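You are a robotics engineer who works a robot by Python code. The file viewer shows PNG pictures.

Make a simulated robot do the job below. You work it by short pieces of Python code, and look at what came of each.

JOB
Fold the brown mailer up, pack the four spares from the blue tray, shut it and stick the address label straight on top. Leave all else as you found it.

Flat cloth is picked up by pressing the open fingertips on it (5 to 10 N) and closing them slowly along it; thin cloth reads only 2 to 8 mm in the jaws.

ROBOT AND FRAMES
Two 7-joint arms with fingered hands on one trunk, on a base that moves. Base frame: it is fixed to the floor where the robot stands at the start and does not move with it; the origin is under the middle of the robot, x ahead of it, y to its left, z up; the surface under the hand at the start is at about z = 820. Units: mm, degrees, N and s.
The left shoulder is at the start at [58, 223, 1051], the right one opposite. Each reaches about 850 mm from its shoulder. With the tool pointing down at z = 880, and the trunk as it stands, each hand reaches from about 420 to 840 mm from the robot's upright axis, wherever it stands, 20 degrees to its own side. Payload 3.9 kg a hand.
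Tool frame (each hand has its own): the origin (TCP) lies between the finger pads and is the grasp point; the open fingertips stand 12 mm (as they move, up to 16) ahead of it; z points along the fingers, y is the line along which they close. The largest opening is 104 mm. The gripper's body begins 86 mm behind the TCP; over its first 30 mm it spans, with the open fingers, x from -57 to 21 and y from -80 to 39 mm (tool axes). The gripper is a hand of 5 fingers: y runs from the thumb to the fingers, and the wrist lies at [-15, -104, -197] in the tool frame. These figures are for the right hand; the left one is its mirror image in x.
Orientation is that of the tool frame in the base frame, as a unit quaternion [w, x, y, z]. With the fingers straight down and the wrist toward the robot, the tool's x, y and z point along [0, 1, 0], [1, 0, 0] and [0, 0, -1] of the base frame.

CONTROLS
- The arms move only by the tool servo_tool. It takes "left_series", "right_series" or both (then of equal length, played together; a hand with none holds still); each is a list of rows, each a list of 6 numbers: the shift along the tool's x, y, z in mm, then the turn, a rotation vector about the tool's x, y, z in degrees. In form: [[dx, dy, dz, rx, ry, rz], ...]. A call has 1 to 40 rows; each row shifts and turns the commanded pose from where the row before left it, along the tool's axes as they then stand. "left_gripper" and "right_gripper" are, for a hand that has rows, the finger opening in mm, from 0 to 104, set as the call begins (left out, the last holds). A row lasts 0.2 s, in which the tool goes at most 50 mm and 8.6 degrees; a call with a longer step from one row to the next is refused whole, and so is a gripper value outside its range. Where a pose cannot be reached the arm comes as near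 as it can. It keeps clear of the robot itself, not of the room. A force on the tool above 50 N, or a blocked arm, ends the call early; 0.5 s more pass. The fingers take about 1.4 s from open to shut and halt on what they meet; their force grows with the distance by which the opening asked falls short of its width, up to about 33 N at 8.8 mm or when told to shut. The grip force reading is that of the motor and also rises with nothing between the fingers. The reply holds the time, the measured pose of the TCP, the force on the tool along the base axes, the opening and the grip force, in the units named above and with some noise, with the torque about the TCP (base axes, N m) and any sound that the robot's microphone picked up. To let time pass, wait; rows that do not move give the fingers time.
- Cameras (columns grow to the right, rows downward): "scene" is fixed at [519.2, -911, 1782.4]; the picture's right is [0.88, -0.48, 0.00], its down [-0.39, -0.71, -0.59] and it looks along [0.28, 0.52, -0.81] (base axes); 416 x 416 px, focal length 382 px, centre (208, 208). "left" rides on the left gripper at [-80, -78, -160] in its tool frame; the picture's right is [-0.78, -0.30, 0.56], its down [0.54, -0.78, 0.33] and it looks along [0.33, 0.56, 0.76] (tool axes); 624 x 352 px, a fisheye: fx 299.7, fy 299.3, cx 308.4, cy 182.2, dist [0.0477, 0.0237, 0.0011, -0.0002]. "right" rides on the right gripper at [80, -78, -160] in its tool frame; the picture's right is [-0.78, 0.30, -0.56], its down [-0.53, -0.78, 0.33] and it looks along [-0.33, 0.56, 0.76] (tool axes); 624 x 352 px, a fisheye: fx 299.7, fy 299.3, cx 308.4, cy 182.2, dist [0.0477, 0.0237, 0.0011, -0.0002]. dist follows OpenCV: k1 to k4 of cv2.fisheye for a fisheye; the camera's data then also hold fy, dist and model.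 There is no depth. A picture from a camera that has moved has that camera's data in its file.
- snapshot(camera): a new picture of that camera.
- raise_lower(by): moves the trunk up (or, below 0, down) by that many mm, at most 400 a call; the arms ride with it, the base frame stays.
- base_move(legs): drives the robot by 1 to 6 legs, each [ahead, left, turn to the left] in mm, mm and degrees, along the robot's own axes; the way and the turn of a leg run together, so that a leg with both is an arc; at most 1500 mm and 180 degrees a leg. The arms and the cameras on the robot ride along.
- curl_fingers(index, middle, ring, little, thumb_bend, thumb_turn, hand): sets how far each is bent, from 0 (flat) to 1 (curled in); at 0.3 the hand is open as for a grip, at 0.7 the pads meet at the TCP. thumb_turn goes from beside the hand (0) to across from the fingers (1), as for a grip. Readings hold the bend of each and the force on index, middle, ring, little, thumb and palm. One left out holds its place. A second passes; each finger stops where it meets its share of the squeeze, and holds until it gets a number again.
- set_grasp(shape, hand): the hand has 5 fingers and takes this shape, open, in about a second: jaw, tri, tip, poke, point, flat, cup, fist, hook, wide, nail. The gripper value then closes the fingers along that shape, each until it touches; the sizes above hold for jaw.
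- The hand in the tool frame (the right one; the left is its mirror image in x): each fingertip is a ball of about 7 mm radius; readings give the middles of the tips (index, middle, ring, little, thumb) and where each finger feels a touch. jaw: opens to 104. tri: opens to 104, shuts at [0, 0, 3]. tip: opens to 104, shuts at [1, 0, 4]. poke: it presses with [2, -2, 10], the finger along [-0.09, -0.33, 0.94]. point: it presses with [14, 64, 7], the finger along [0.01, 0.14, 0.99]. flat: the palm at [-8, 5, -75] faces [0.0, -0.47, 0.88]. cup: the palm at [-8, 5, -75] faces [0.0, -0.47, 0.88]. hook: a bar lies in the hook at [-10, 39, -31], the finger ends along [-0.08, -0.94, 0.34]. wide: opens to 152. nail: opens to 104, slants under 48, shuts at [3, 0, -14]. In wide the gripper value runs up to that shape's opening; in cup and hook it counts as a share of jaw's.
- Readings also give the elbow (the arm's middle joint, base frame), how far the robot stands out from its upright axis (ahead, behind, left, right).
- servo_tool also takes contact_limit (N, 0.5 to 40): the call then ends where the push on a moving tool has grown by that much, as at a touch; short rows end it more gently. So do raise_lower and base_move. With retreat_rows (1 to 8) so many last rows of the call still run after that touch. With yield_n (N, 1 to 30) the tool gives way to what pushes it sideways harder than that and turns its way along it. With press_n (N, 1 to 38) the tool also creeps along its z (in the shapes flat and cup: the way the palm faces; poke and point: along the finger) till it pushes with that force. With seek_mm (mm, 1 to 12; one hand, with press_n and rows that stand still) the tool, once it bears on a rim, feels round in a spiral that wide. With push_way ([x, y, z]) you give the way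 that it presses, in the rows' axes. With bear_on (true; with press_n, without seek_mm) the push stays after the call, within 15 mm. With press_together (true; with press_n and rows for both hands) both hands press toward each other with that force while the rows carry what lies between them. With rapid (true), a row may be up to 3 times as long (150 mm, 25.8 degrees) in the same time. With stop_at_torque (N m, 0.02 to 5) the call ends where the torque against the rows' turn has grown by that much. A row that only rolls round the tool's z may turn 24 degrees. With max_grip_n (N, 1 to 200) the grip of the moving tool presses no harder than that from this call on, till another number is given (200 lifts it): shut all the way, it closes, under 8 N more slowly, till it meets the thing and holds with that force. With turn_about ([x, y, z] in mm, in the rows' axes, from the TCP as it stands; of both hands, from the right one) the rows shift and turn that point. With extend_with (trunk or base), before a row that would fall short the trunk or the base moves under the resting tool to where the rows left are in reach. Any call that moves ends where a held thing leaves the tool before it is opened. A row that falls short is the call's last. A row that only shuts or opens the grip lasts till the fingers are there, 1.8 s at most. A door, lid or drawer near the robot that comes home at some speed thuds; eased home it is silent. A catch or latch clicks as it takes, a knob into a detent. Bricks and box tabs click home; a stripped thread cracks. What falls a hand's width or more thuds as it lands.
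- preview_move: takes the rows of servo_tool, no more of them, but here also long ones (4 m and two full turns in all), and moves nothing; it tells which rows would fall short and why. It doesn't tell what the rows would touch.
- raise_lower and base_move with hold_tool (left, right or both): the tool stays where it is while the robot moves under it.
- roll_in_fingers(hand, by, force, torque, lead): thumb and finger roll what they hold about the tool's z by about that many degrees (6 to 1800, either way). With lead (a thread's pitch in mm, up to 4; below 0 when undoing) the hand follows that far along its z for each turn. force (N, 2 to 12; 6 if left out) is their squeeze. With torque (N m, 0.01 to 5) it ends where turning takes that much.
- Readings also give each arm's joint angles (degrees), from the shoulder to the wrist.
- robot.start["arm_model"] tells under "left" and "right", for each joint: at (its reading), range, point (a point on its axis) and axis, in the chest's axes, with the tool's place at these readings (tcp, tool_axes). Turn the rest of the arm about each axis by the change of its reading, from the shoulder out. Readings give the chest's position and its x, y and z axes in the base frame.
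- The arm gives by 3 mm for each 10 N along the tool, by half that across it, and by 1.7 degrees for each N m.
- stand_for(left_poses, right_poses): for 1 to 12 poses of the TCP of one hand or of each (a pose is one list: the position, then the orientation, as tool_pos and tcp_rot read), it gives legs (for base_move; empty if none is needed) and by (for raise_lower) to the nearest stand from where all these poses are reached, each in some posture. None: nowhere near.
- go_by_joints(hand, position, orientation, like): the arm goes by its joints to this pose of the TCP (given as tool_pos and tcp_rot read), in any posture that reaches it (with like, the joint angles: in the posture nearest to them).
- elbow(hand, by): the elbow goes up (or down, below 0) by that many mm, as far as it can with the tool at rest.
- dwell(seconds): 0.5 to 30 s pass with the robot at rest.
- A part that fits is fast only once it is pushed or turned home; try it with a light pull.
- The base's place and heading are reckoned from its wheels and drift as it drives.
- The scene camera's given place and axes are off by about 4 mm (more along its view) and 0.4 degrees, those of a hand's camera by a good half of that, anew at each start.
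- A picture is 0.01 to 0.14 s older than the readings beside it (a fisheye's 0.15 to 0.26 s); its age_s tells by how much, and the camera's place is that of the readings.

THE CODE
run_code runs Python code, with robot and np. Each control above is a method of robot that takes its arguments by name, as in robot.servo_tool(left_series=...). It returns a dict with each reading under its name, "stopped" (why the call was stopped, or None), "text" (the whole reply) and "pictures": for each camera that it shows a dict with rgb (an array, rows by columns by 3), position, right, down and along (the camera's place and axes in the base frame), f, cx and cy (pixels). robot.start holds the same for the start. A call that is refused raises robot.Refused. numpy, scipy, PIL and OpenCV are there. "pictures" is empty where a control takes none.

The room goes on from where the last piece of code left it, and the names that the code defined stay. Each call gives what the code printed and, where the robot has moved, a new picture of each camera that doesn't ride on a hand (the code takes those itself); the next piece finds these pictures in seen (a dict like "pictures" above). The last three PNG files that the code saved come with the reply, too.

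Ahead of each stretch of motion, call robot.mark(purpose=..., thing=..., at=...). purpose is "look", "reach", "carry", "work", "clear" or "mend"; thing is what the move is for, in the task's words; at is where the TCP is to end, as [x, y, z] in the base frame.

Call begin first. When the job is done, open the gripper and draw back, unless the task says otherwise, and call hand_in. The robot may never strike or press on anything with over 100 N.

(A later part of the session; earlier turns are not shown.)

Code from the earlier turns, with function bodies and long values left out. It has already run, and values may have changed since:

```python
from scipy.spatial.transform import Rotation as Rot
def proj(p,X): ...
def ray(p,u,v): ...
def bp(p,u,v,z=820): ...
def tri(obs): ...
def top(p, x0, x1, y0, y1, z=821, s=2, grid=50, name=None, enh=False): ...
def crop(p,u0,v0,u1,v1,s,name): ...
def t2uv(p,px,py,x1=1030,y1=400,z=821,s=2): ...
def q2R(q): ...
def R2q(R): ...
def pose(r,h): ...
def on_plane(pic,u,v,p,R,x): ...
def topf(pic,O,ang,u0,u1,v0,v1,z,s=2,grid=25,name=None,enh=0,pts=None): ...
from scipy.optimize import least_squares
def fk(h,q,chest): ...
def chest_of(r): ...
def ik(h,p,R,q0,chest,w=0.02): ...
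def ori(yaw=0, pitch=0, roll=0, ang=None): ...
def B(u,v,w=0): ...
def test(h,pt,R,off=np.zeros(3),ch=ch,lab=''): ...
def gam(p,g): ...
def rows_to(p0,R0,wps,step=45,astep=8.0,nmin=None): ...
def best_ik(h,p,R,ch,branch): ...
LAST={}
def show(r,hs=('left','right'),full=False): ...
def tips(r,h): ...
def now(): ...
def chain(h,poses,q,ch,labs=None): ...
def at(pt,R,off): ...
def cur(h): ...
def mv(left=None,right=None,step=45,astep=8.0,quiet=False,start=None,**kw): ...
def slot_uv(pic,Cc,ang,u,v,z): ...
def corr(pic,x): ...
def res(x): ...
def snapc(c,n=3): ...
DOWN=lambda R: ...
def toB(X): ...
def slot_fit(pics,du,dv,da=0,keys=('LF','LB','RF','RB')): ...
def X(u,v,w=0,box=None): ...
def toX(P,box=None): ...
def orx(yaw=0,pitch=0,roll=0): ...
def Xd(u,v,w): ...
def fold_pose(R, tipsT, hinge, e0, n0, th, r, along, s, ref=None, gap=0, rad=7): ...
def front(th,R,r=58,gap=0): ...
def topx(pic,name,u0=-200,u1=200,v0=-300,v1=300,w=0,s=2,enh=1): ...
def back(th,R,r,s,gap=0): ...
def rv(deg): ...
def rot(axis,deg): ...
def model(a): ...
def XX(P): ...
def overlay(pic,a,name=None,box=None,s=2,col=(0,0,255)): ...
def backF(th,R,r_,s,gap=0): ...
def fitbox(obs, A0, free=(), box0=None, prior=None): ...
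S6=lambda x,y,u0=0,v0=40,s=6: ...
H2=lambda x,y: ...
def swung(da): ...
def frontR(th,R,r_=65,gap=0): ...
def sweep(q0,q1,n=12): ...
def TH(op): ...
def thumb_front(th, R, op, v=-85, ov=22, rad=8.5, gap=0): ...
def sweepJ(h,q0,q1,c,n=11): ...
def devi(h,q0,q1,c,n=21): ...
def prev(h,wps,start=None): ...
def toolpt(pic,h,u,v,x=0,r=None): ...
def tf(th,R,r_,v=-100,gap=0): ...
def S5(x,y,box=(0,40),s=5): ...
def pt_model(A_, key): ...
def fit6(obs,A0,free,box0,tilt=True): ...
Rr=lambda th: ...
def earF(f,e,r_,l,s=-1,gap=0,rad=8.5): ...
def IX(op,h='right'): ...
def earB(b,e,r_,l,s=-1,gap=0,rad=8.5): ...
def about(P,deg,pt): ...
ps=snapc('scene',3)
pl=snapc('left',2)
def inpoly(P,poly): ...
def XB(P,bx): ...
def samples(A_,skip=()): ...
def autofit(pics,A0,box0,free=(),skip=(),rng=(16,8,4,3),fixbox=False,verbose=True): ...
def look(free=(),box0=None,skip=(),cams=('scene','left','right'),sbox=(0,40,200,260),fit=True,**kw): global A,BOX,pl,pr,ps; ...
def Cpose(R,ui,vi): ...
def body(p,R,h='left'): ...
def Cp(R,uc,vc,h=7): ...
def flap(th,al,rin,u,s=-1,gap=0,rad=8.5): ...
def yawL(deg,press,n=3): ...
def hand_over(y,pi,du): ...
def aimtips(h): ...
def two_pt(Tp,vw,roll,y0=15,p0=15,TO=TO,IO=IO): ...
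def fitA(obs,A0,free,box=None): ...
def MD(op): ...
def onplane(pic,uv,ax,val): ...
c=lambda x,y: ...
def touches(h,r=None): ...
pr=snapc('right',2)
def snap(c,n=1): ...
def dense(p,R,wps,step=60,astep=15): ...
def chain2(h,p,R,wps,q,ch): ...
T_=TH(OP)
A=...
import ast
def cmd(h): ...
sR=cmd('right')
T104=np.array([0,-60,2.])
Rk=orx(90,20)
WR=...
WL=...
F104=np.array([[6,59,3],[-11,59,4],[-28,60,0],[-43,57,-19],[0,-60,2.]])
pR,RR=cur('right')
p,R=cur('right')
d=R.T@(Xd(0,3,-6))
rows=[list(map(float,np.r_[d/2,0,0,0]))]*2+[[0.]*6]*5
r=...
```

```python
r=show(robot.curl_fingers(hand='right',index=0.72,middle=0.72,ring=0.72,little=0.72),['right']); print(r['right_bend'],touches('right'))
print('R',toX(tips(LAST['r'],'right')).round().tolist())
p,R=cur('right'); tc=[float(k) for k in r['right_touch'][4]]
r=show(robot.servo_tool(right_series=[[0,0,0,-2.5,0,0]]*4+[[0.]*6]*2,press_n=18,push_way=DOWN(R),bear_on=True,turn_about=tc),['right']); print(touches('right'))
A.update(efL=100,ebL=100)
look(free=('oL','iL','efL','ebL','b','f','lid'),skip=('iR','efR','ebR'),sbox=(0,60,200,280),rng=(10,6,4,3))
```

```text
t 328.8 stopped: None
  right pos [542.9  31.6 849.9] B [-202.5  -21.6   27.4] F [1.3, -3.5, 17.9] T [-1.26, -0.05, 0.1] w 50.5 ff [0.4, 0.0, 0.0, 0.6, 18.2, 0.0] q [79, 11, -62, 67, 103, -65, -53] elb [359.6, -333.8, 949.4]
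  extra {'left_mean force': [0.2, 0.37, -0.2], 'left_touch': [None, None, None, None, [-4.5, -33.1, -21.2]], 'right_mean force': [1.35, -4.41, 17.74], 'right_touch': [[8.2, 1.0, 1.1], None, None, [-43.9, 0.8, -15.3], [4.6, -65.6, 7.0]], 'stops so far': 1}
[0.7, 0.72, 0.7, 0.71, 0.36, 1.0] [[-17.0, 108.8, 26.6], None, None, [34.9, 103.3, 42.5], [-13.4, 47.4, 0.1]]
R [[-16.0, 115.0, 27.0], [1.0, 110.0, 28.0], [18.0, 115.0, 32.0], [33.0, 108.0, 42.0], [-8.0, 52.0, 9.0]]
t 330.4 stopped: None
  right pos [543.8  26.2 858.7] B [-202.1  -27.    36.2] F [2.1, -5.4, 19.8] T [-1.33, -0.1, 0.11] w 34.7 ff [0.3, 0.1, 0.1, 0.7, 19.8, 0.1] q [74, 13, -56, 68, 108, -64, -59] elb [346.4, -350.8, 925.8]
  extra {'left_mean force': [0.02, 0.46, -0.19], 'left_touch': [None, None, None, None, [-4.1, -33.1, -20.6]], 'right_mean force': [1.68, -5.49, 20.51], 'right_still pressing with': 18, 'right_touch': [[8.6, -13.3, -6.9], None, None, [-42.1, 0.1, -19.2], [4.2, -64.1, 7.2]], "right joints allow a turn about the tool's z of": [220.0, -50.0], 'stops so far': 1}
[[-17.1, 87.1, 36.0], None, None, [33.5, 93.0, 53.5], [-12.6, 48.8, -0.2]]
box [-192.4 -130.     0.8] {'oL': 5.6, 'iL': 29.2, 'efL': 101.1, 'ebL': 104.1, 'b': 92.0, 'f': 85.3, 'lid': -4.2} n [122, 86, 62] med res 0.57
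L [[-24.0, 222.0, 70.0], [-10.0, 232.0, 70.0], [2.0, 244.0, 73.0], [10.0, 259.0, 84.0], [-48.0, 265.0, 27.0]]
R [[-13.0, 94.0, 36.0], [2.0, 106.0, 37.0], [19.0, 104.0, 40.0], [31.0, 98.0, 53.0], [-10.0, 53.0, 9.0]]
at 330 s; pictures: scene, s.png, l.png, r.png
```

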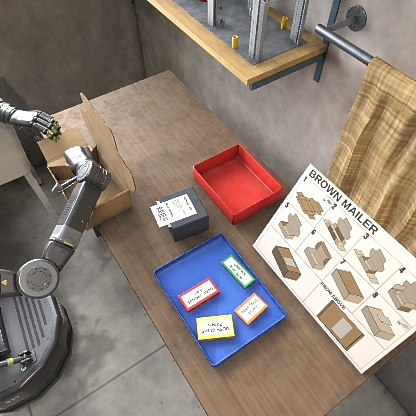

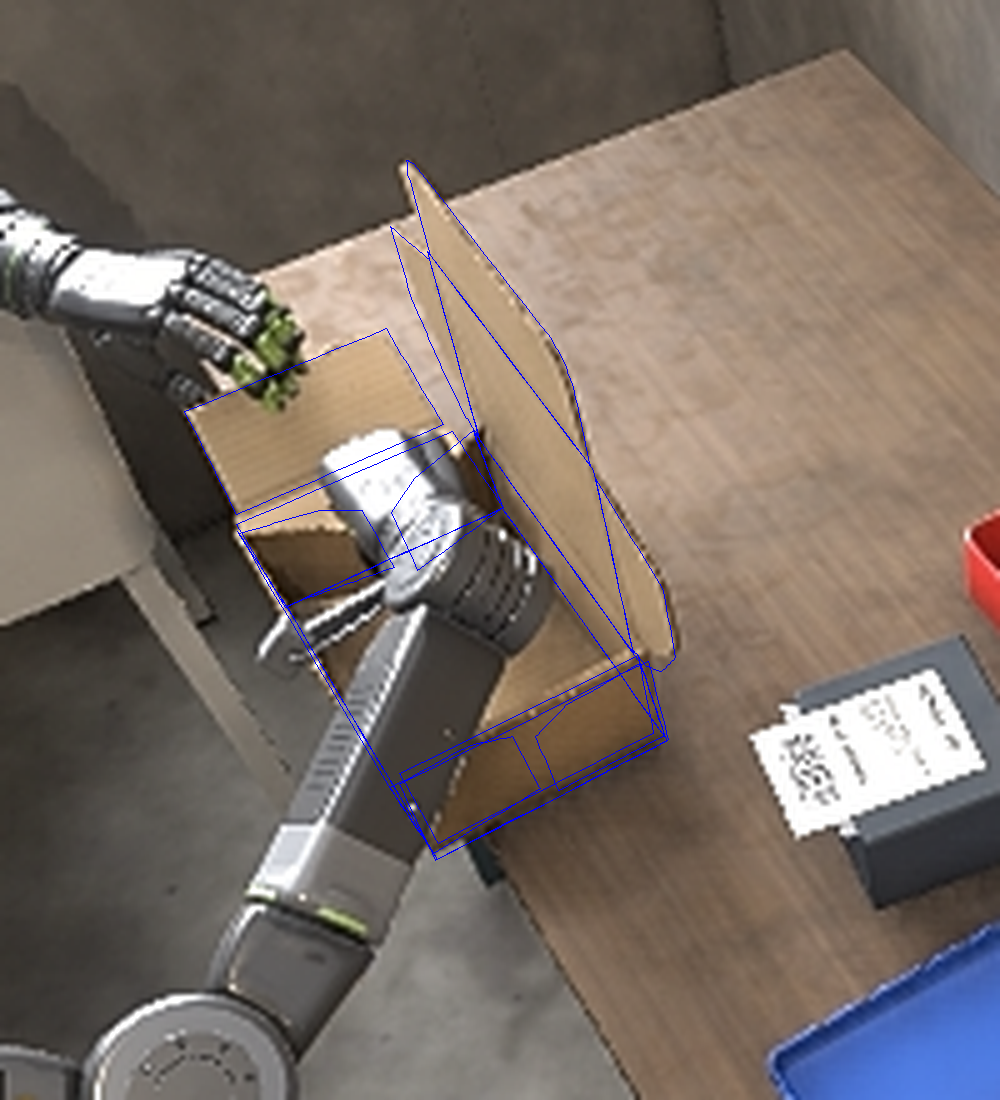

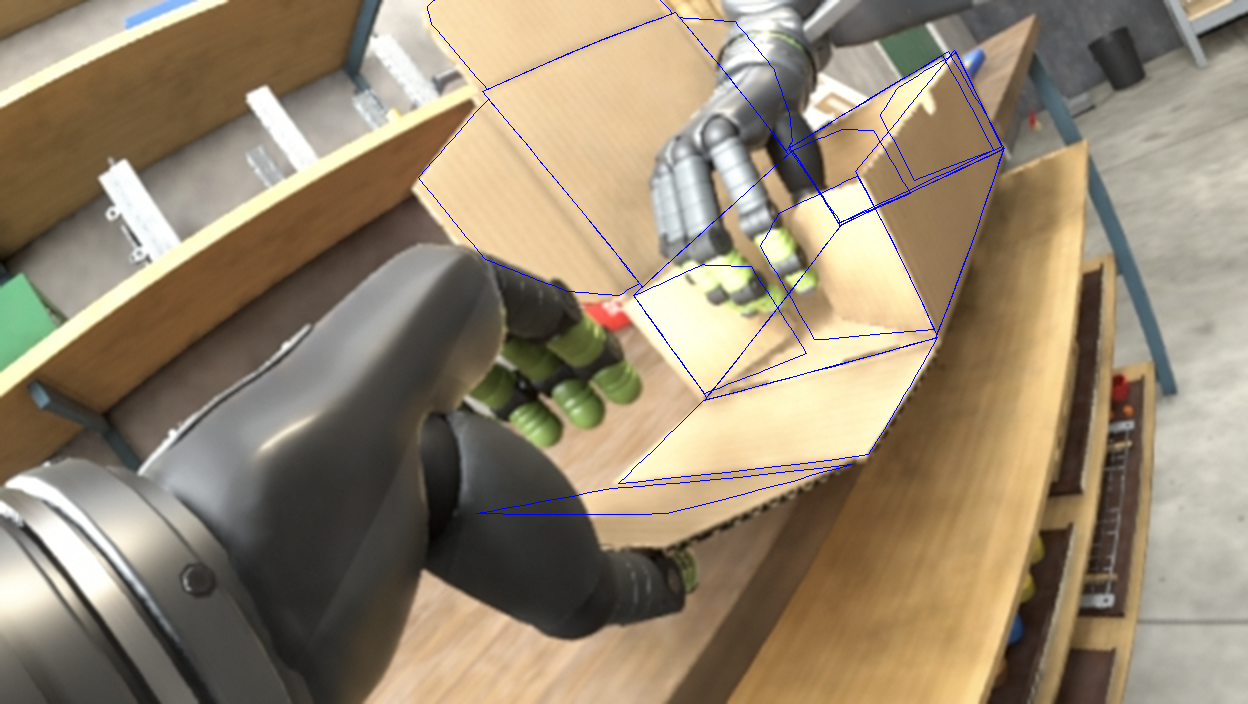

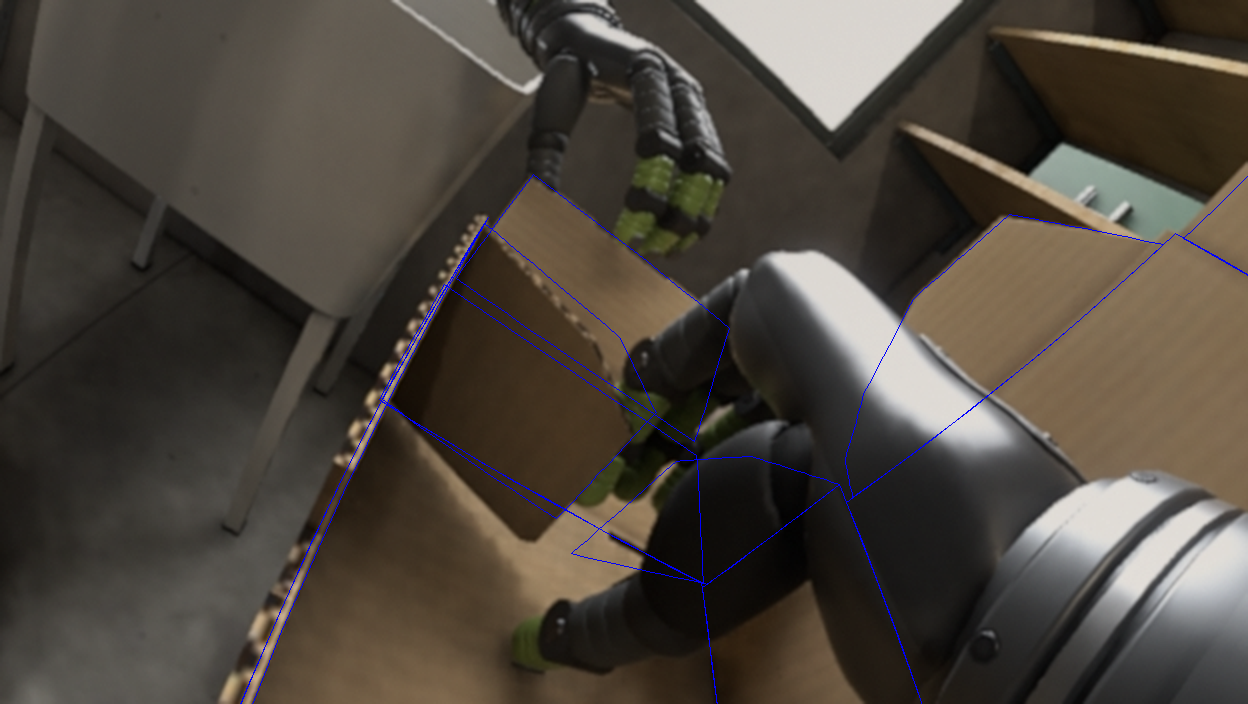

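```python
BOX=(-192.8,-129.0,0.6)
WL=[at(XX(flap(th,al,55,u,1,gap=g)),orx(hd,pt),T_)+(n,) for th,al,u,g,hd,pt,n in ((8,35,-50,3,-53,42,1),(15,45,-49,1,-54,42,2),(26,49,-48,0,-55,42,2),(39,48,-47,0,-56,43,2),(52,47,-46,0,-58,44,2),(65,47,-45,0,-59,45,2),(77,47,-44,0,-60,45,2))]
WL.append(WL[-1][:2]+(2,))
prev('left',WL)
robot.mark(purpose='work',thing='left side wall of the mailer',at=WL[-1][0].round().tolist())
r=mv(left=WL); show(r,['right']); print(touches('left'),touches('right'))
A.update(oL=77,iL=47,efL=117,ebL=115,b=88,lid=0)
look(free=('oL','iL','b','f','lid'),skip=('iR','efR','ebR','efL','ebL'),sbox=(0,60,200,280),rng=(10,6,4,3),fixbox=True)
```

```text
every row is in reach
left fingertips at the last pose, as now bent (base frame): [[531.0, -8.0, 1001.0], [544.0, 2.0, 1001.0], [557.0, 14.0, 1004.0], [565.0, 28.0, 1016.0], [508.0, 33.0, 956.0]]
t 333.8 stopped: None
  left pos [521.2  16.3 983.6] B [-225.5  -34.9  161.1] F [-0.9, 1.2, 0.2] T [0.04, 0.03, -0.01] w 49.8 ff [0.1, 0.1, 0.0, 0.0, 1.5, 0.0] q [113, 61, -107, 118, 26, -1, 67] elb [221.0, 434.9, 1088.1]
  extra {'left_mean force': [-0.27, 0.82, 0.41], 'left_touch': [None, None, None, None, [-3.4, -36.5, 11.6]], 'right_mean force': [1.46, -5.65, 17.82], 'right_still pressing with': 18, 'right_touch': [[8.9, -12.8, -6.6], [-10.4, 44.1, -29.9], None, [-41.7, 0.3, -18.9], [4.2, -64.4, 7.7]], "left joints allow a turn about the tool's z of": [300.0, -150.0], 'stops so far': 1}
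   err left [1.2 1.6 2.4] 0.2
t 333.8 stopped: None
  right pos [544.   25.7 858.8] B [-201.9  -27.5   36.3] F [2.1, -5.9, 17.8] T [-1.13, -0.09, 0.1] w 34.4 ff [0.4, 0.9, 0.1, 0.6, 18.1, 0.0] q [74, 13, -56, 68, 108, -64, -59] elb [347.4, -350.0, 922.8]
  extra {'left_mean force': [-0.27, 0.82, 0.41], 'left_touch': [None, None, None, None, [-3.4, -36.5, 11.6]], 'right_mean force': [1.46, -5.65, 17.82], 'right_still pressing with': 18, 'right_touch': [[8.9, -12.8, -6.6], [-10.4, 44.1, -29.9], None, [-41.7, 0.3, -18.9], [4.2, -64.4, 7.7]], "left joints allow a turn about the tool's z of": [300.0, -150.0], 'stops so far': 1}
[None, None, None, None, [-43.4, 108.1, 127.1]] [[-17.0, 87.2, 36.0], [2.0, 126.3, 83.6], None, [33.5, 92.7, 53.5], [-12.1, 48.4, -0.9]]
box [-192.8 -129.     0.6] {'oL': 80.8, 'iL': 39.5, 'b': 90.4, 'f': 85.6, 'lid': -2.2} n [111, 67, 44] med res 0.6
L [[-24.0, 70.0, 181.0], [-10.0, 78.0, 181.0], [4.0, 88.0, 184.0], [13.0, 103.0, 194.0], [-42.0, 113.0, 136.0]]
R [[-13.0, 93.0, 36.0], [2.0, 104.0, 37.0], [19.0, 103.0, 40.0], [31.0, 96.0, 53.0], [-9.0, 53.0, 8.0]]
at 334 s; pictures: scene, s.png, l.png, r.png
```

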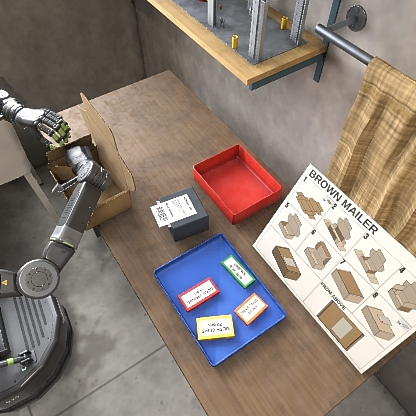

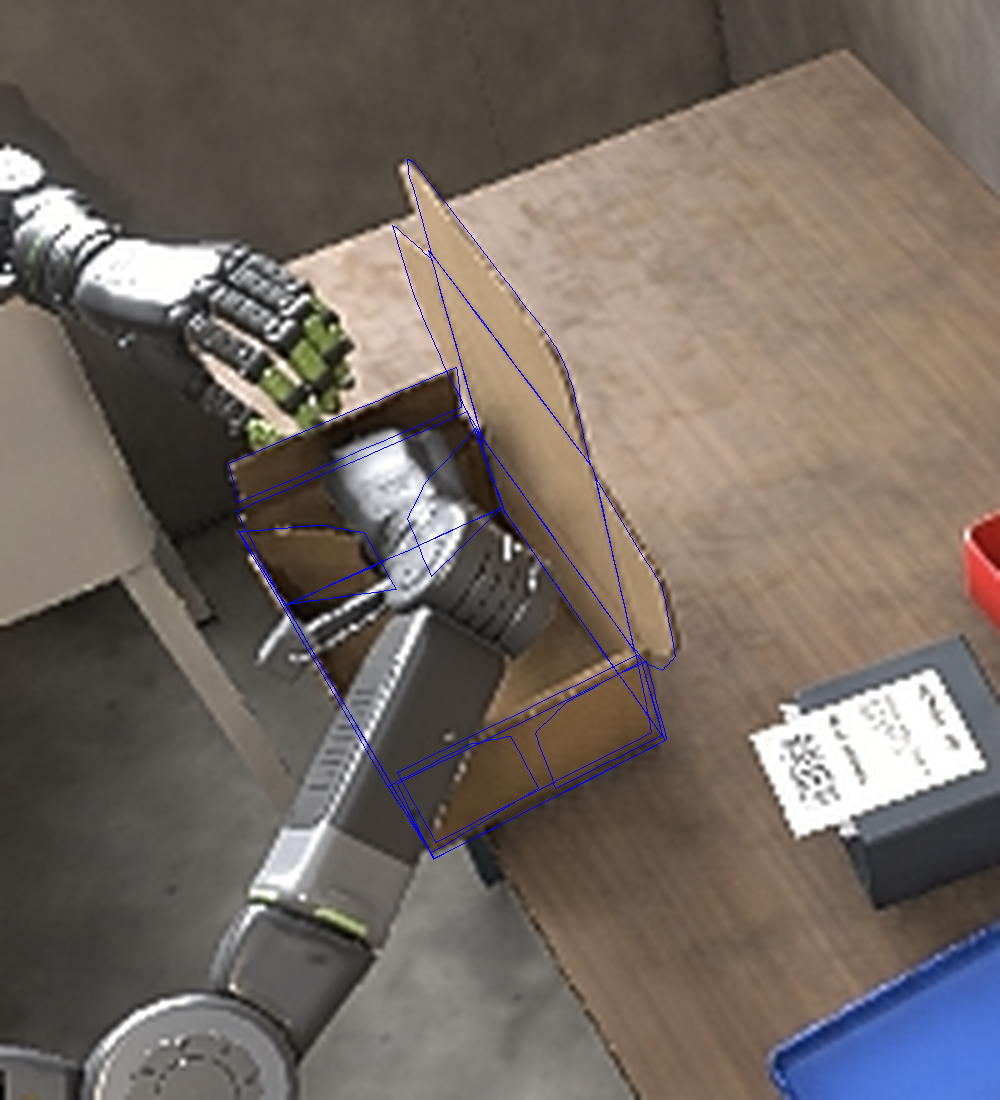

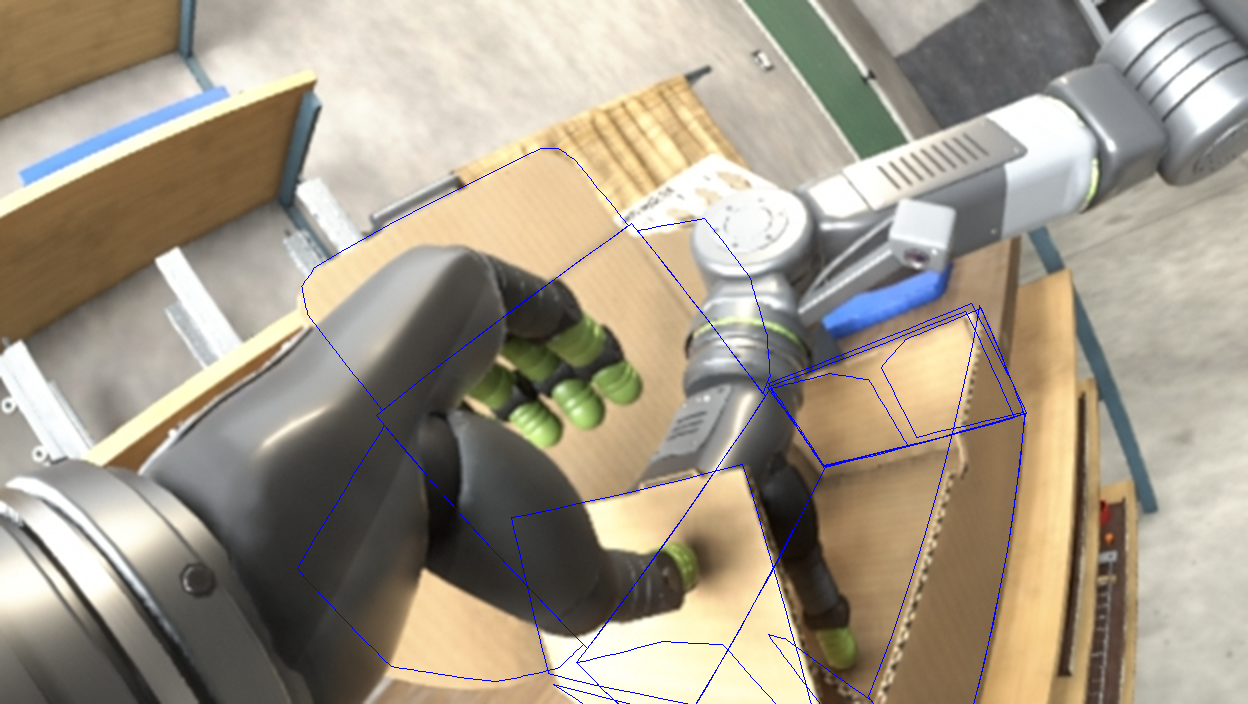

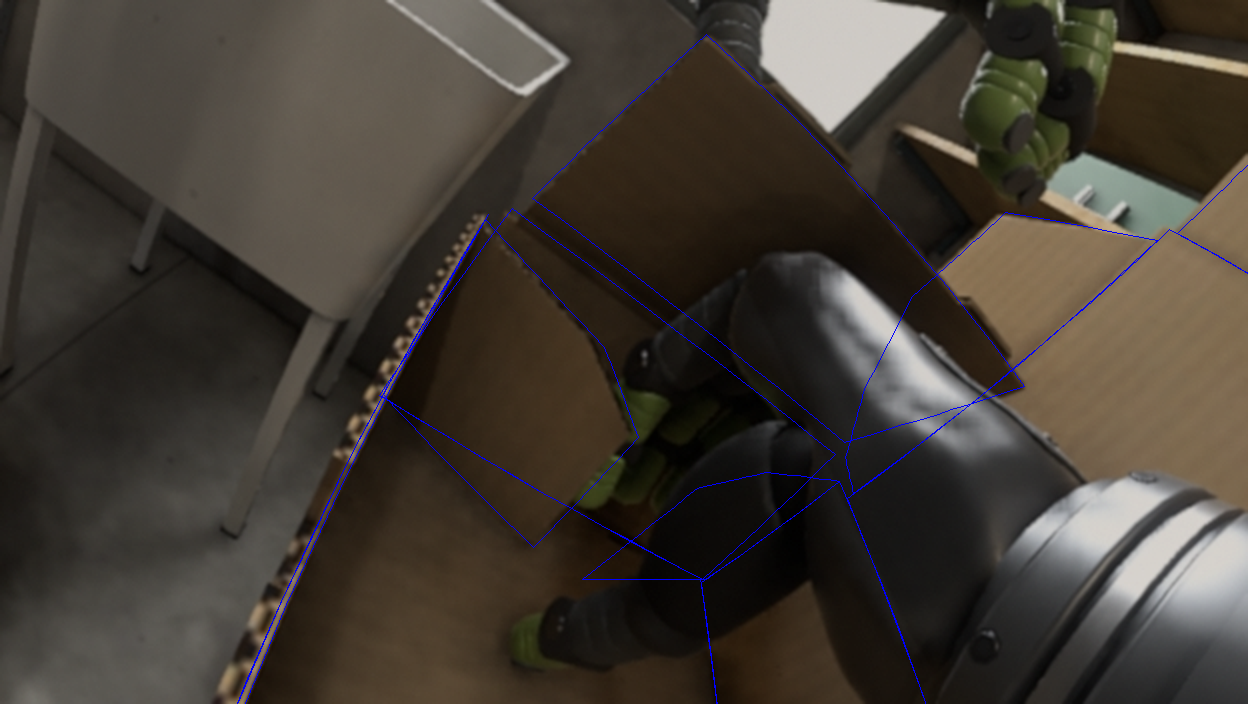

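```python
OP=63; ML=np.array([10.5,OP/2+7.5,4.]); T63=TH(OP)
WL=[at(XX(flap(66,40,55,-44,1,gap=1)),orx(-60,45),T_)+(1,),at(XX(flap(52,33,55,-44,1,gap=3)),orx(-62,45),T_)+(1,),at(XX(flap(40,28,60,-40,1,gap=8)),orx(-66,45),T_)+(2,),
    at(X(-28,262,108),orx(-76,45),T_)+(1,),at(X(-14,292,98),orx(-86,45),T_)+(1,)]
WL2=[at(X(3,238,125),orx(-90,45),ML)+(1,),at(X(3,228,102),orx(-90,45),ML)+(2,)]
prev('left',WL+WL2)
chain2('left',*cur('left'),WL+WL2,np.array(LAST['r']['left_joint angles']),chest_of(LAST['r']))
robot.mark(purpose='reach',thing='left inner panel of the mailer',at=WL2[-1][0].round().tolist())
r=mv(left=WL); print(touches('left'),touches('right'))
r=show(robot.curl_fingers(hand='right',index=0.38,middle=0.38,ring=0.38,little=0.38),['right']); print(r['right_bend'],touches('right'))
A.update(oL=42,iL=29,efL=80,ebL=80,b=88,lid=0)
look(free=('oL','iL','efL','ebL','b','f','lid'),skip=('iR','efR','ebR'),sbox=(0,60,200,280),rng=(12,8,4,3),fixbox=True)
```

```text
every row is in reach
left fingertips at the last pose, as now bent (base frame): [[525.0, 155.0, 918.0], [542.0, 157.0, 918.0], [559.0, 162.0, 920.0], [573.0, 170.0, 932.0], [527.0, 202.0, 872.0]]
0 [517.  49. 982.] [ 119   65 -115  117   25    5   68] 0.0 0.0 elb [ 195.  444. 1098.] wr [ 404.  231. 1047.]
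1 [512.  89. 969.] [ 124   69 -123  114   19   15   72] 0.0 0.0 elb [ 171.  455. 1099.] wr [ 406.  275. 1035.]
2 [511. 124. 953.] [ 124   71 -127  107   15   28   73] 0.0 0.0 elb [ 162.  459. 1094.] wr [ 419.  316. 1018.]
3 [516. 163. 955.] [ 124   68 -128   93   11   49   76] 0.0 0.0 elb [ 177.  452. 1100.] wr [ 458.  369. 1021.]
4 [523. 193. 945.] [ 118   61 -128   76   12   69   74] 0.0 0.0 elb [ 213.  435. 1098.] wr [ 502.  406. 1011.]
5 [528. 192. 923.] [ 113   57 -127   70   13   75   71] 0.0 0.0 elb [ 236.  421. 1088.] wr [522. 406. 988.]
6 [529. 182. 900.] [ 110   56 -126   70   14   74   68] 0.0 0.0 elb [ 243.  417. 1079.] wr [523. 396. 965.]
t 336.6 stopped: None
  left pos [522.8 191.8 943.4] B [-208.3  139.8  120.9] F [0.2, -0.2, 1.0] T [-0.04, 0.03, 0.03] w 50.0 ff [0.1, 0.0, 0.0, 0.1, 0.0, 0.0] q [115, 63, -122, 77, 9, 69, 76] elb [212.2, 437.1, 1087.5]
  extra {'right_still pressing with': 18, 'right_touch': [[8.8, -13.6, -6.6], None, None, [-41.5, 0.8, -18.5], [3.3, -64.3, 7.7]], "left joints allow a turn about the tool's z of": [280.0, -60.0], 'stops so far': 1}
   err left [-0.1 -1.2 -1.8] 0.4
[] [[-16.9, 86.8, 35.6], None, None, [33.3, 93.7, 53.4], [-11.2, 48.8, -0.8]]
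t 337.9 stopped: None
  right pos [541.8  24.9 860.5] B [-204.2  -28.1   38. ] F [0.6, -5.5, 17.4] T [-1.18, -0.07, 0.0] w 86.8 ff [0.1, 0.0, 0.0, 0.4, 17.5, 0.1] q [73, 13, -55, 69, 108, -64, -58] elb [344.6, -349.4, 920.6]
  extra {'left_mean force': [-0.31, -0.27, -0.13], 'right_mean force': [0.78, -4.6, 17.61], 'right_touch': [None, None, None, [-42.7, 36.6, -22.1], [4.1, -63.5, 7.4]], 'stops so far': 1}
[0.41, 0.39, 0.38, 0.45, 0.38, 0.99] [None, None, None, [32.2, 122.3, 75.3], [-14.5, 48.7, 1.3]]
box [-192.8 -129.     0.6] {'oL': 38.9, 'iL': 15.4, 'efL': 87.1, 'ebL': 73.4, 'b': 92.0, 'f': 85.9, 'lid': -4.5} n [119, 93, 63] med res 0.51
L [[-17.0, 244.0, 141.0], [-0.0, 244.0, 141.0], [17.0, 247.0, 144.0], [32.0, 257.0, 154.0], [-14.0, 290.0, 95.0]]
R [[-25.0, 141.0, 54.0], [1.0, 145.0, 58.0], [18.0, 145.0, 61.0], [30.0, 133.0, 72.0], [-11.0, 50.0, 9.0]]
at 338 s; pictures: scene, s.png, l.png, r.png
```

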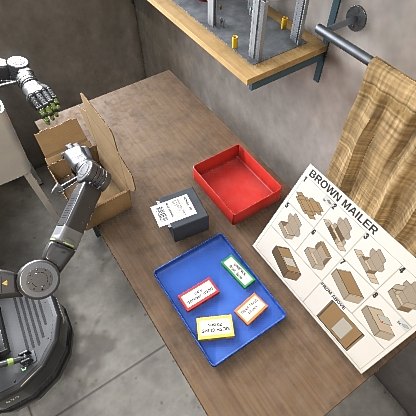

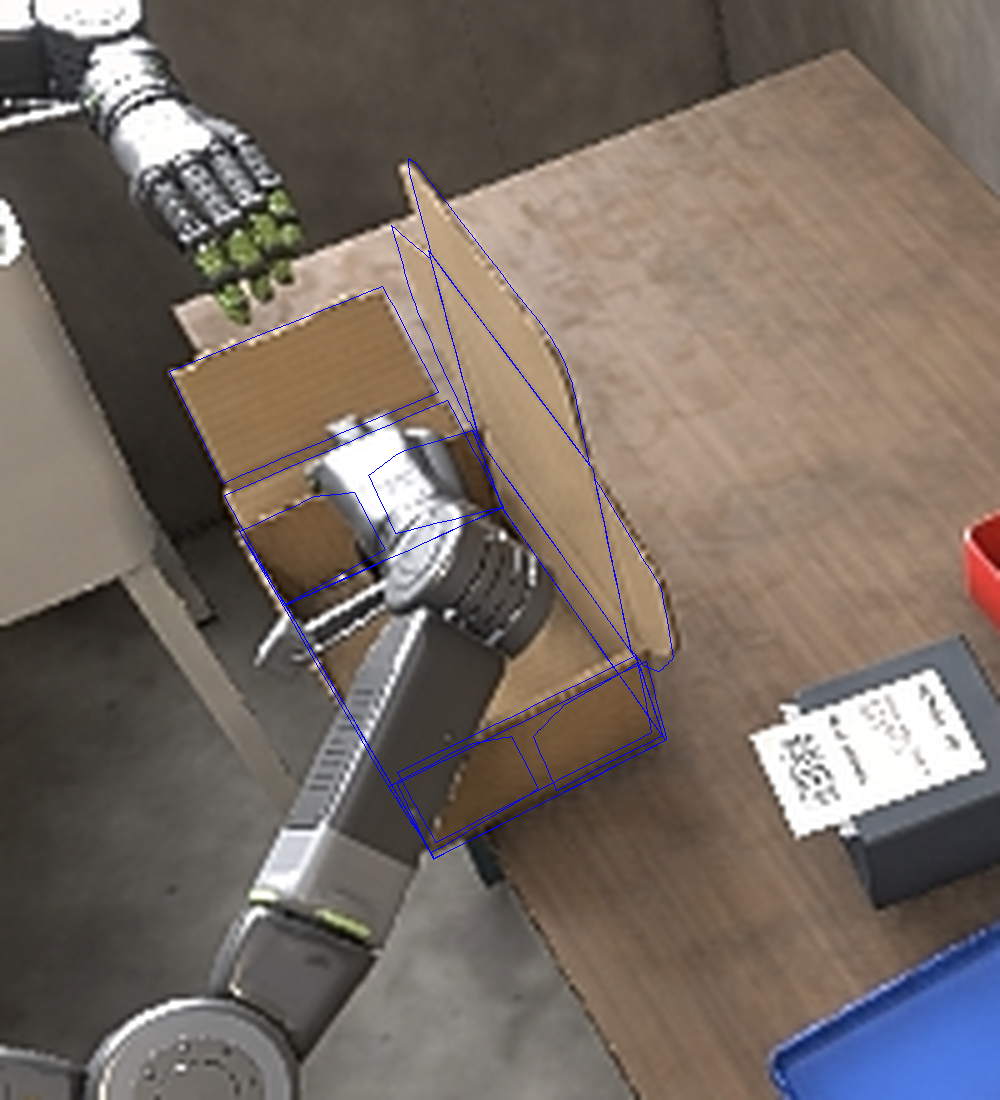

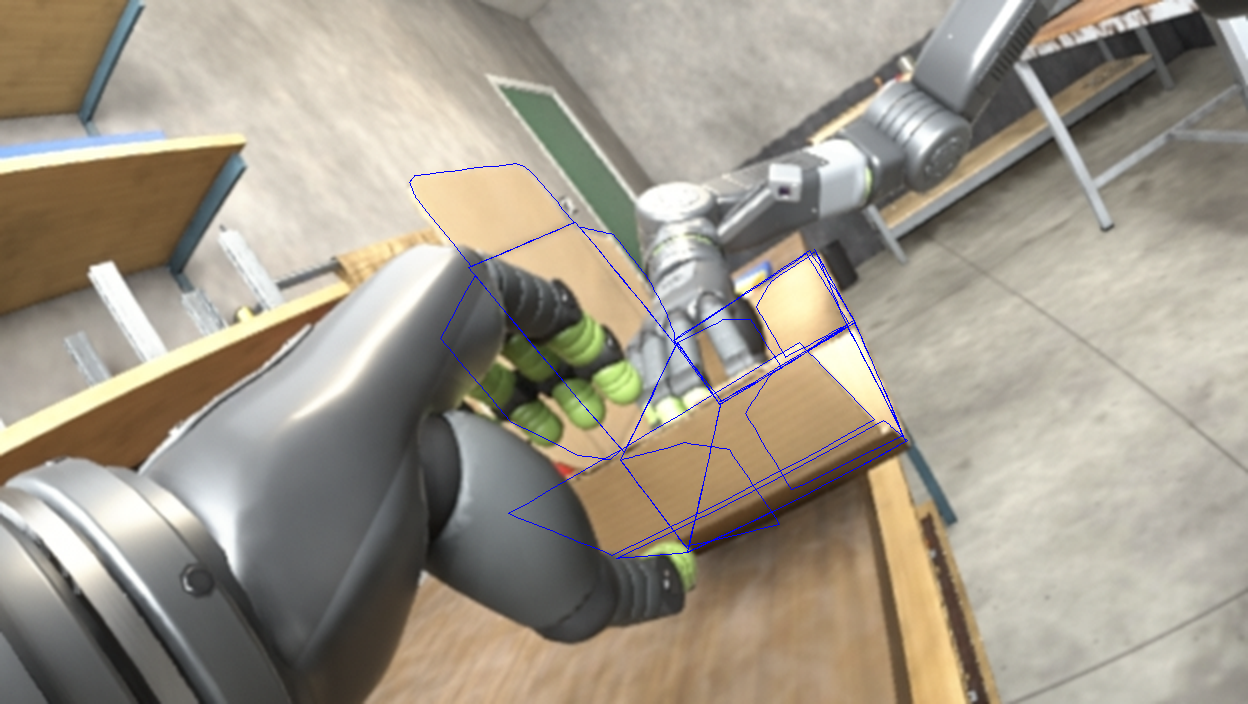

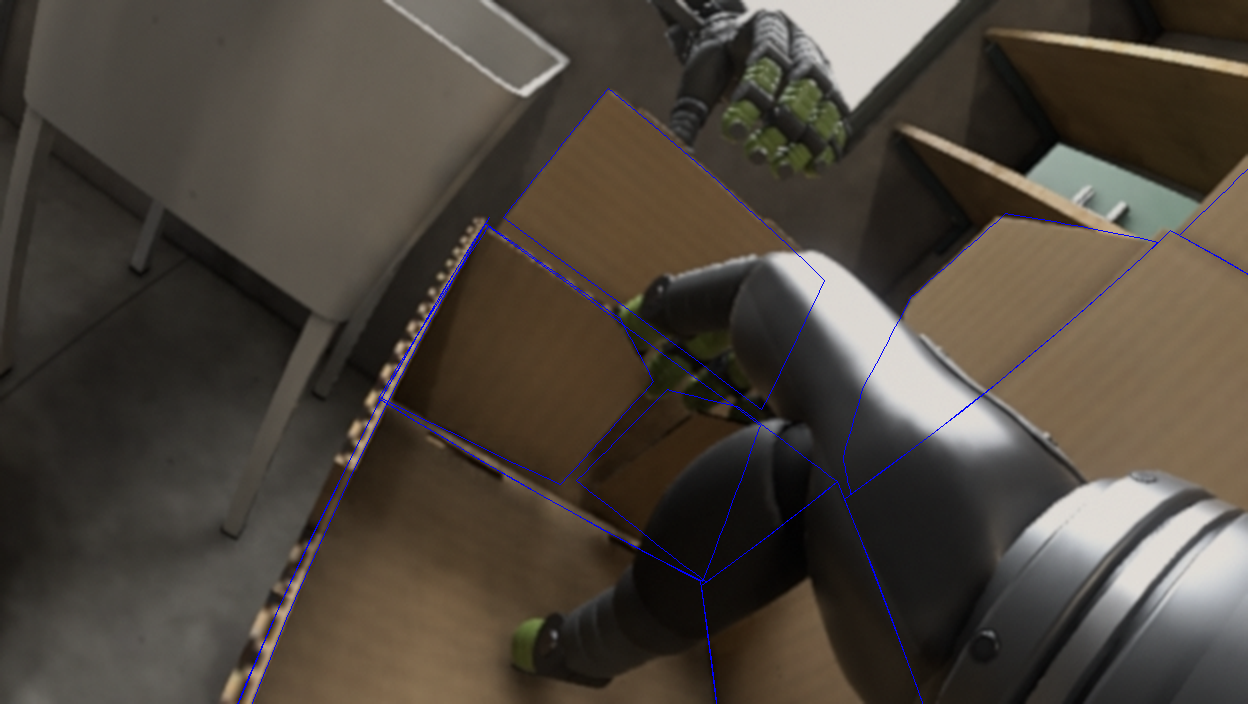

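```python
sR=cmd('right'); pR,RR=cur('right'); tR=np.array(LAST['r']['right_fingertips'][4])
WR=[(pR+Xd(0,2,6),RR,2),at(X(-11,48,40),orx(90,30),tR)+(1,),at(X(-13,5,45),orx(86,26),tR)+(1,)]
WL2=[at(X(3,250,112),orx(-90,46),ML)+(2,),at(X(3,241,90),orx(-90,47),ML)+(2,)]
Rh=orx(70,-0.5)
robot.mark(purpose='reach',thing='mailer base (hold) and left inner panel',at=X(-10,-46,12).round().tolist())
r=mv(left=WL2,right=WR,start={'right':sR},left_gripper=OP); print(touches('left'),touches('right'))
r=mv(right=[(X(-10,-30,45),orx(76,8),2),(X(-10,-46,28),Rh,1),(X(-10,-46,14),Rh,2)],right_gripper=56); print(touches('right'))
r=show(robot.servo_tool(right_series=[[0,0,1.5,0,0,0]]*2+[[0.]*6]*5,press_n=20,bear_on=True),['right']); print(touches('right'))
A.update(efL=80,ebL=80,b=88,lid=0)
look(free=('oL','iL','efL','ebL','b','f','lid'),skip=('iR','efR','ebR'),sbox=(0,60,200,280),rng=(12,8,4,3))
```

```text
cmd offset right [ -1.1   3.4 -10.1   1.3   0.9  -0. ]
t 339.0 stopped: stopped in row 3 (right hand): the held thing left the tool; the commanded pose is now the measured one
  left pos [524.7 196.6 931.3] B [-206.   144.4  108.8] F [0.2, 0.2, 1.1] T [0.03, 0.0, 0.01] w 64.8 ff [0.0, 0.1, 0.0, 0.0, 0.0, 0.0] q [113, 62, -122, 74, 9, 71, 75] elb [216.5, 435.8, 1081.7]
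  right pos [541.1  25.9 862.2] B [-204.8  -27.1   39.7] F [0.3, 1.2, 0.0] T [-0.02, -0.03, 0.03] w 86.6 ff [0.4, 0.0, 0.0, 0.6, 0.0, 0.0] q [74, 13, -55, 69, 107, -64, -58] elb [348.9, -347.4, 922.2]
  extra {'right_touch': [[15.3, 37.8, -15.6], None, None, [-42.8, 40.2, -19.7], None], "left joints allow a turn about the tool's z of": [280.0, -60.0], "right joints allow a turn about the tool's z of": [220.0, -60.0], 'stops so far': 1, 'stopped in row 3 (right hand)': 'the held thing left the tool; the commanded pose is now the measured one'}
   err left [-3.1  2.7 44.6] 3.2
   err right [ -6.1  45.  -31.8] 4.0
[] [[-26.3, 128.3, 71.0], None, None, [31.7, 128.0, 76.3], None]
t 342.0 stopped: None
  right pos [ 557.1 -121.6  834.5] B [-201.9 -175.4   12. ] F [-1.2, 0.6, 3.5] T [-0.01, -0.06, 0.02] w 56.3 ff [0.0, 2.1, 0.0, 0.5, 1.3, 0.0] q [82, 29, -65, 83, 89, -70, -28] elb [334.5, -439.5, 973.4]
  extra {'right_touch': [None, [-7.3, 34.5, 11.6], None, [-53.9, 33.4, -49.2], [4.0, -39.7, 12.3]], "right joints allow a turn about the tool's z of": [210.0, -80.0], 'stops so far': 1}
   err right [ 0.5 -0.3 -2. ] 0.5
[None, [9.0, -16.4, 0.4], None, [52.5, -33.3, 61.2], [-26.9, -82.3, -0.3]]
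t 344.0 stopped: None
  right pos [ 557.6 -121.   834.9] B [-201.3 -174.9   12.4] F [-2.5, -1.9, 21.2] T [0.03, 0.01, 0.04] w 56.7 ff [5.7, 6.3, 0.1, 0.4, 8.6, 0.0] q [81, 29, -65, 82, 89, -70, -29] elb [334.6, -435.7, 970.8]
  extra {'left_mean force': [0.15, -0.07, 0.08], 'right_mean force': [-2.26, -1.24, 20.97], 'right_still pressing with': 20, 'right_touch': [[10.0, 36.2, 12.1], [-7.8, 34.1, 12.5], None, [-53.0, 32.3, -48.5], [3.9, -41.5, 12.4]], "right joints allow a turn about the tool's z of": [210.0, -80.0], 'stops so far': 1}
[[-6.2, -8.3, 0.4], [9.9, -16.3, -0.0], None, [51.8, -33.4, 61.0], [-26.8, -83.5, -0.1]]
box [-193.2 -111.8    2.2] {'oL': 39.2, 'iL': 24.8, 'efL': 80.0, 'ebL': 119.2, 'b': 88.5, 'f': 88.7, 'lid': -0.4} n [65, 67, 16] med res 0.65
L [[-8.0, 225.0, 133.0], [9.0, 225.0, 133.0], [26.0, 229.0, 136.0], [41.0, 237.0, 146.0], [-3.0, 281.0, 77.0]]
R [[-3.0, -29.0, 8.0], [12.0, -34.0, 8.0], [29.0, -40.0, 12.0], [42.0, -44.0, 25.0], [-24.0, -96.0, 10.0]]
at 344 s; pictures: scene, s.png, l.png, r.png
```

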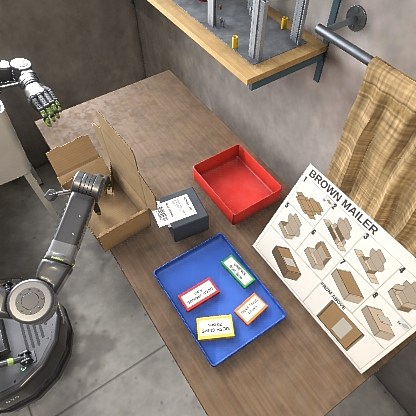

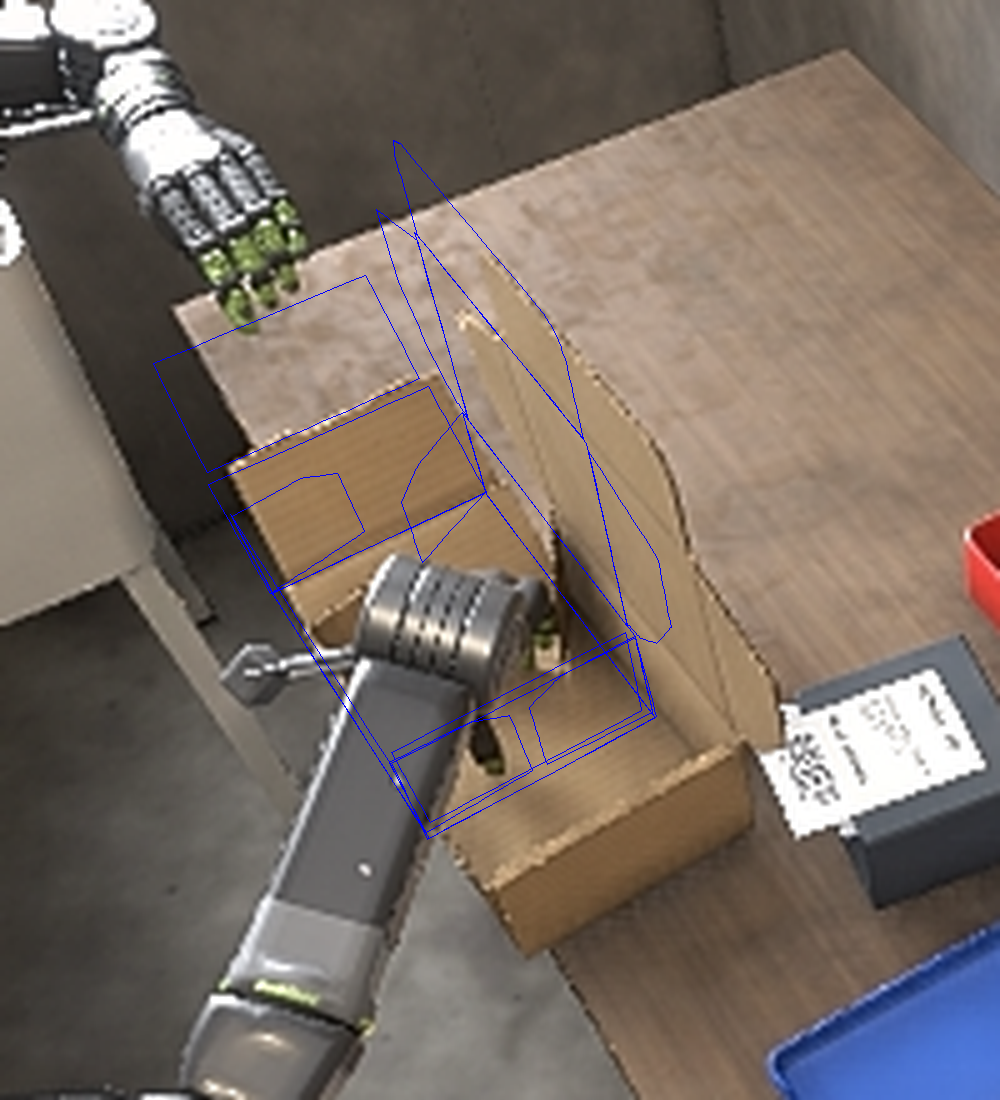

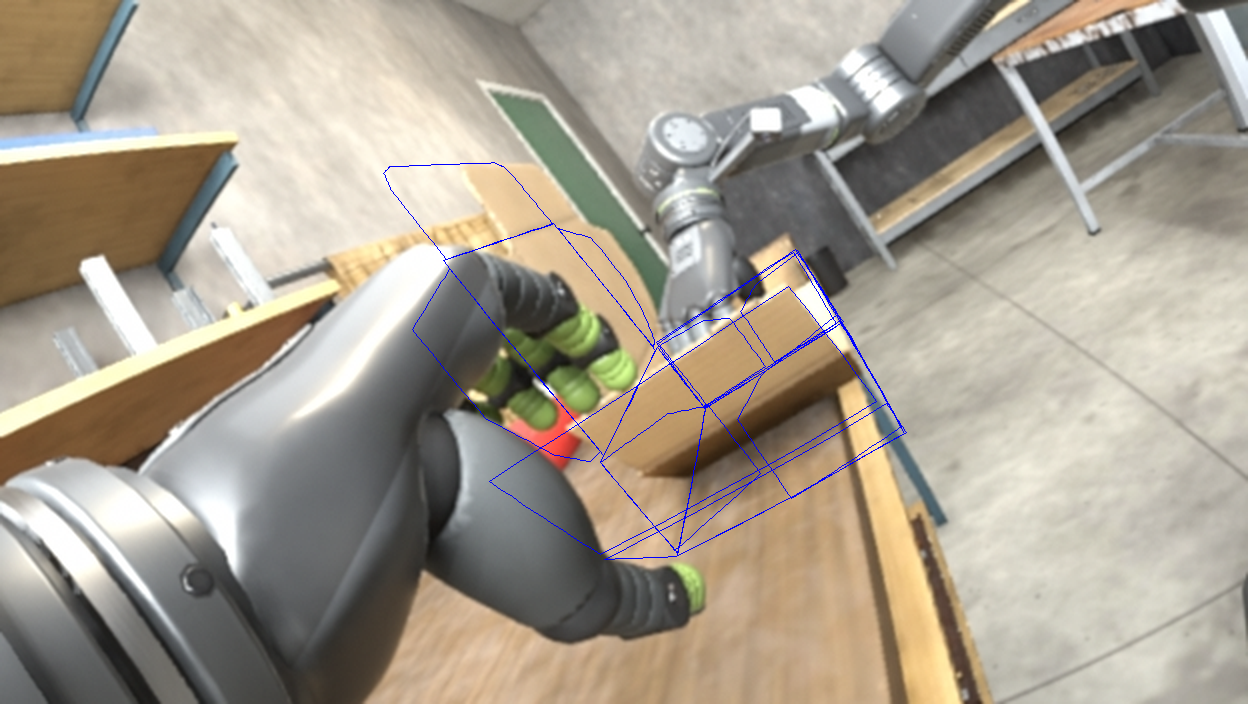

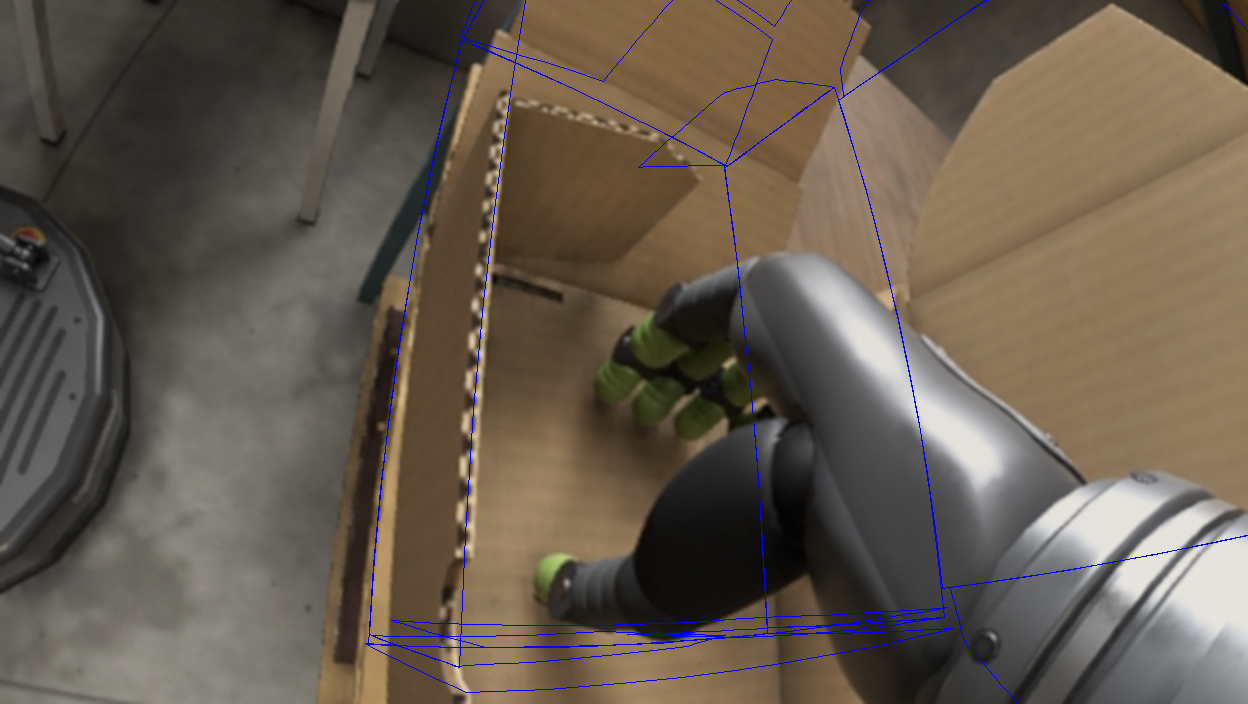

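```python
A.update(oL=39,iL=16,efL=80,ebL=135,b=88,lid=0,f=85.5)
best=None
for v0 in (-232,-244):
    bx,A_=autofit([ps,pl,pr],A,(-187,v0,2),free=('oL','iL','b','f','lid'),skip=('iR','efR','ebR','ebL'),rng=(16,10,6,4,3))
BOX,A=bx,A_
overlay(ps,A,'s.png',(40,100,220,270),6); overlay(pl,A,'l.png',None,2); overlay(pr,A,'r.png',None,2)
print(toX(tips(LAST['r'],'right')).round().tolist(),touches('right'))
print(XX(model(A)['wR']).round())
```

```text
box [-183.5 -222.     2.6] {'oL': 30.9, 'iL': 22.5, 'b': 91.0, 'f': 85.5, 'lid': -2.7} n [117, 101, 60] med res 0.54
box [-183.1 -222.2    2.7] {'oL': 30.9, 'iL': 22.5, 'b': 91.3, 'f': 85.5, 'lid': -3.0} n [117, 101, 59] med res 0.52
[[-9.0, 82.0, 8.0], [7.0, 76.0, 8.0], [24.0, 70.0, 12.0], [37.0, 67.0, 25.0], [-29.0, 15.0, 10.0]] [[-11.7, 85.5, 0.4], [4.0, 76.9, -0.0], None, [45.3, 58.2, 61.0], [-35.1, 11.2, -0.1]]
[[ 669. -262.  902.]
 [ 672. -280.  905.]
 [ 676. -305.  925.]
 [ 681. -331.  965.]
 [ 682. -331. 1021.]
 [ 673. -262. 1043.]]
at 344 s; pictures: s.png, l.png, r.png
```

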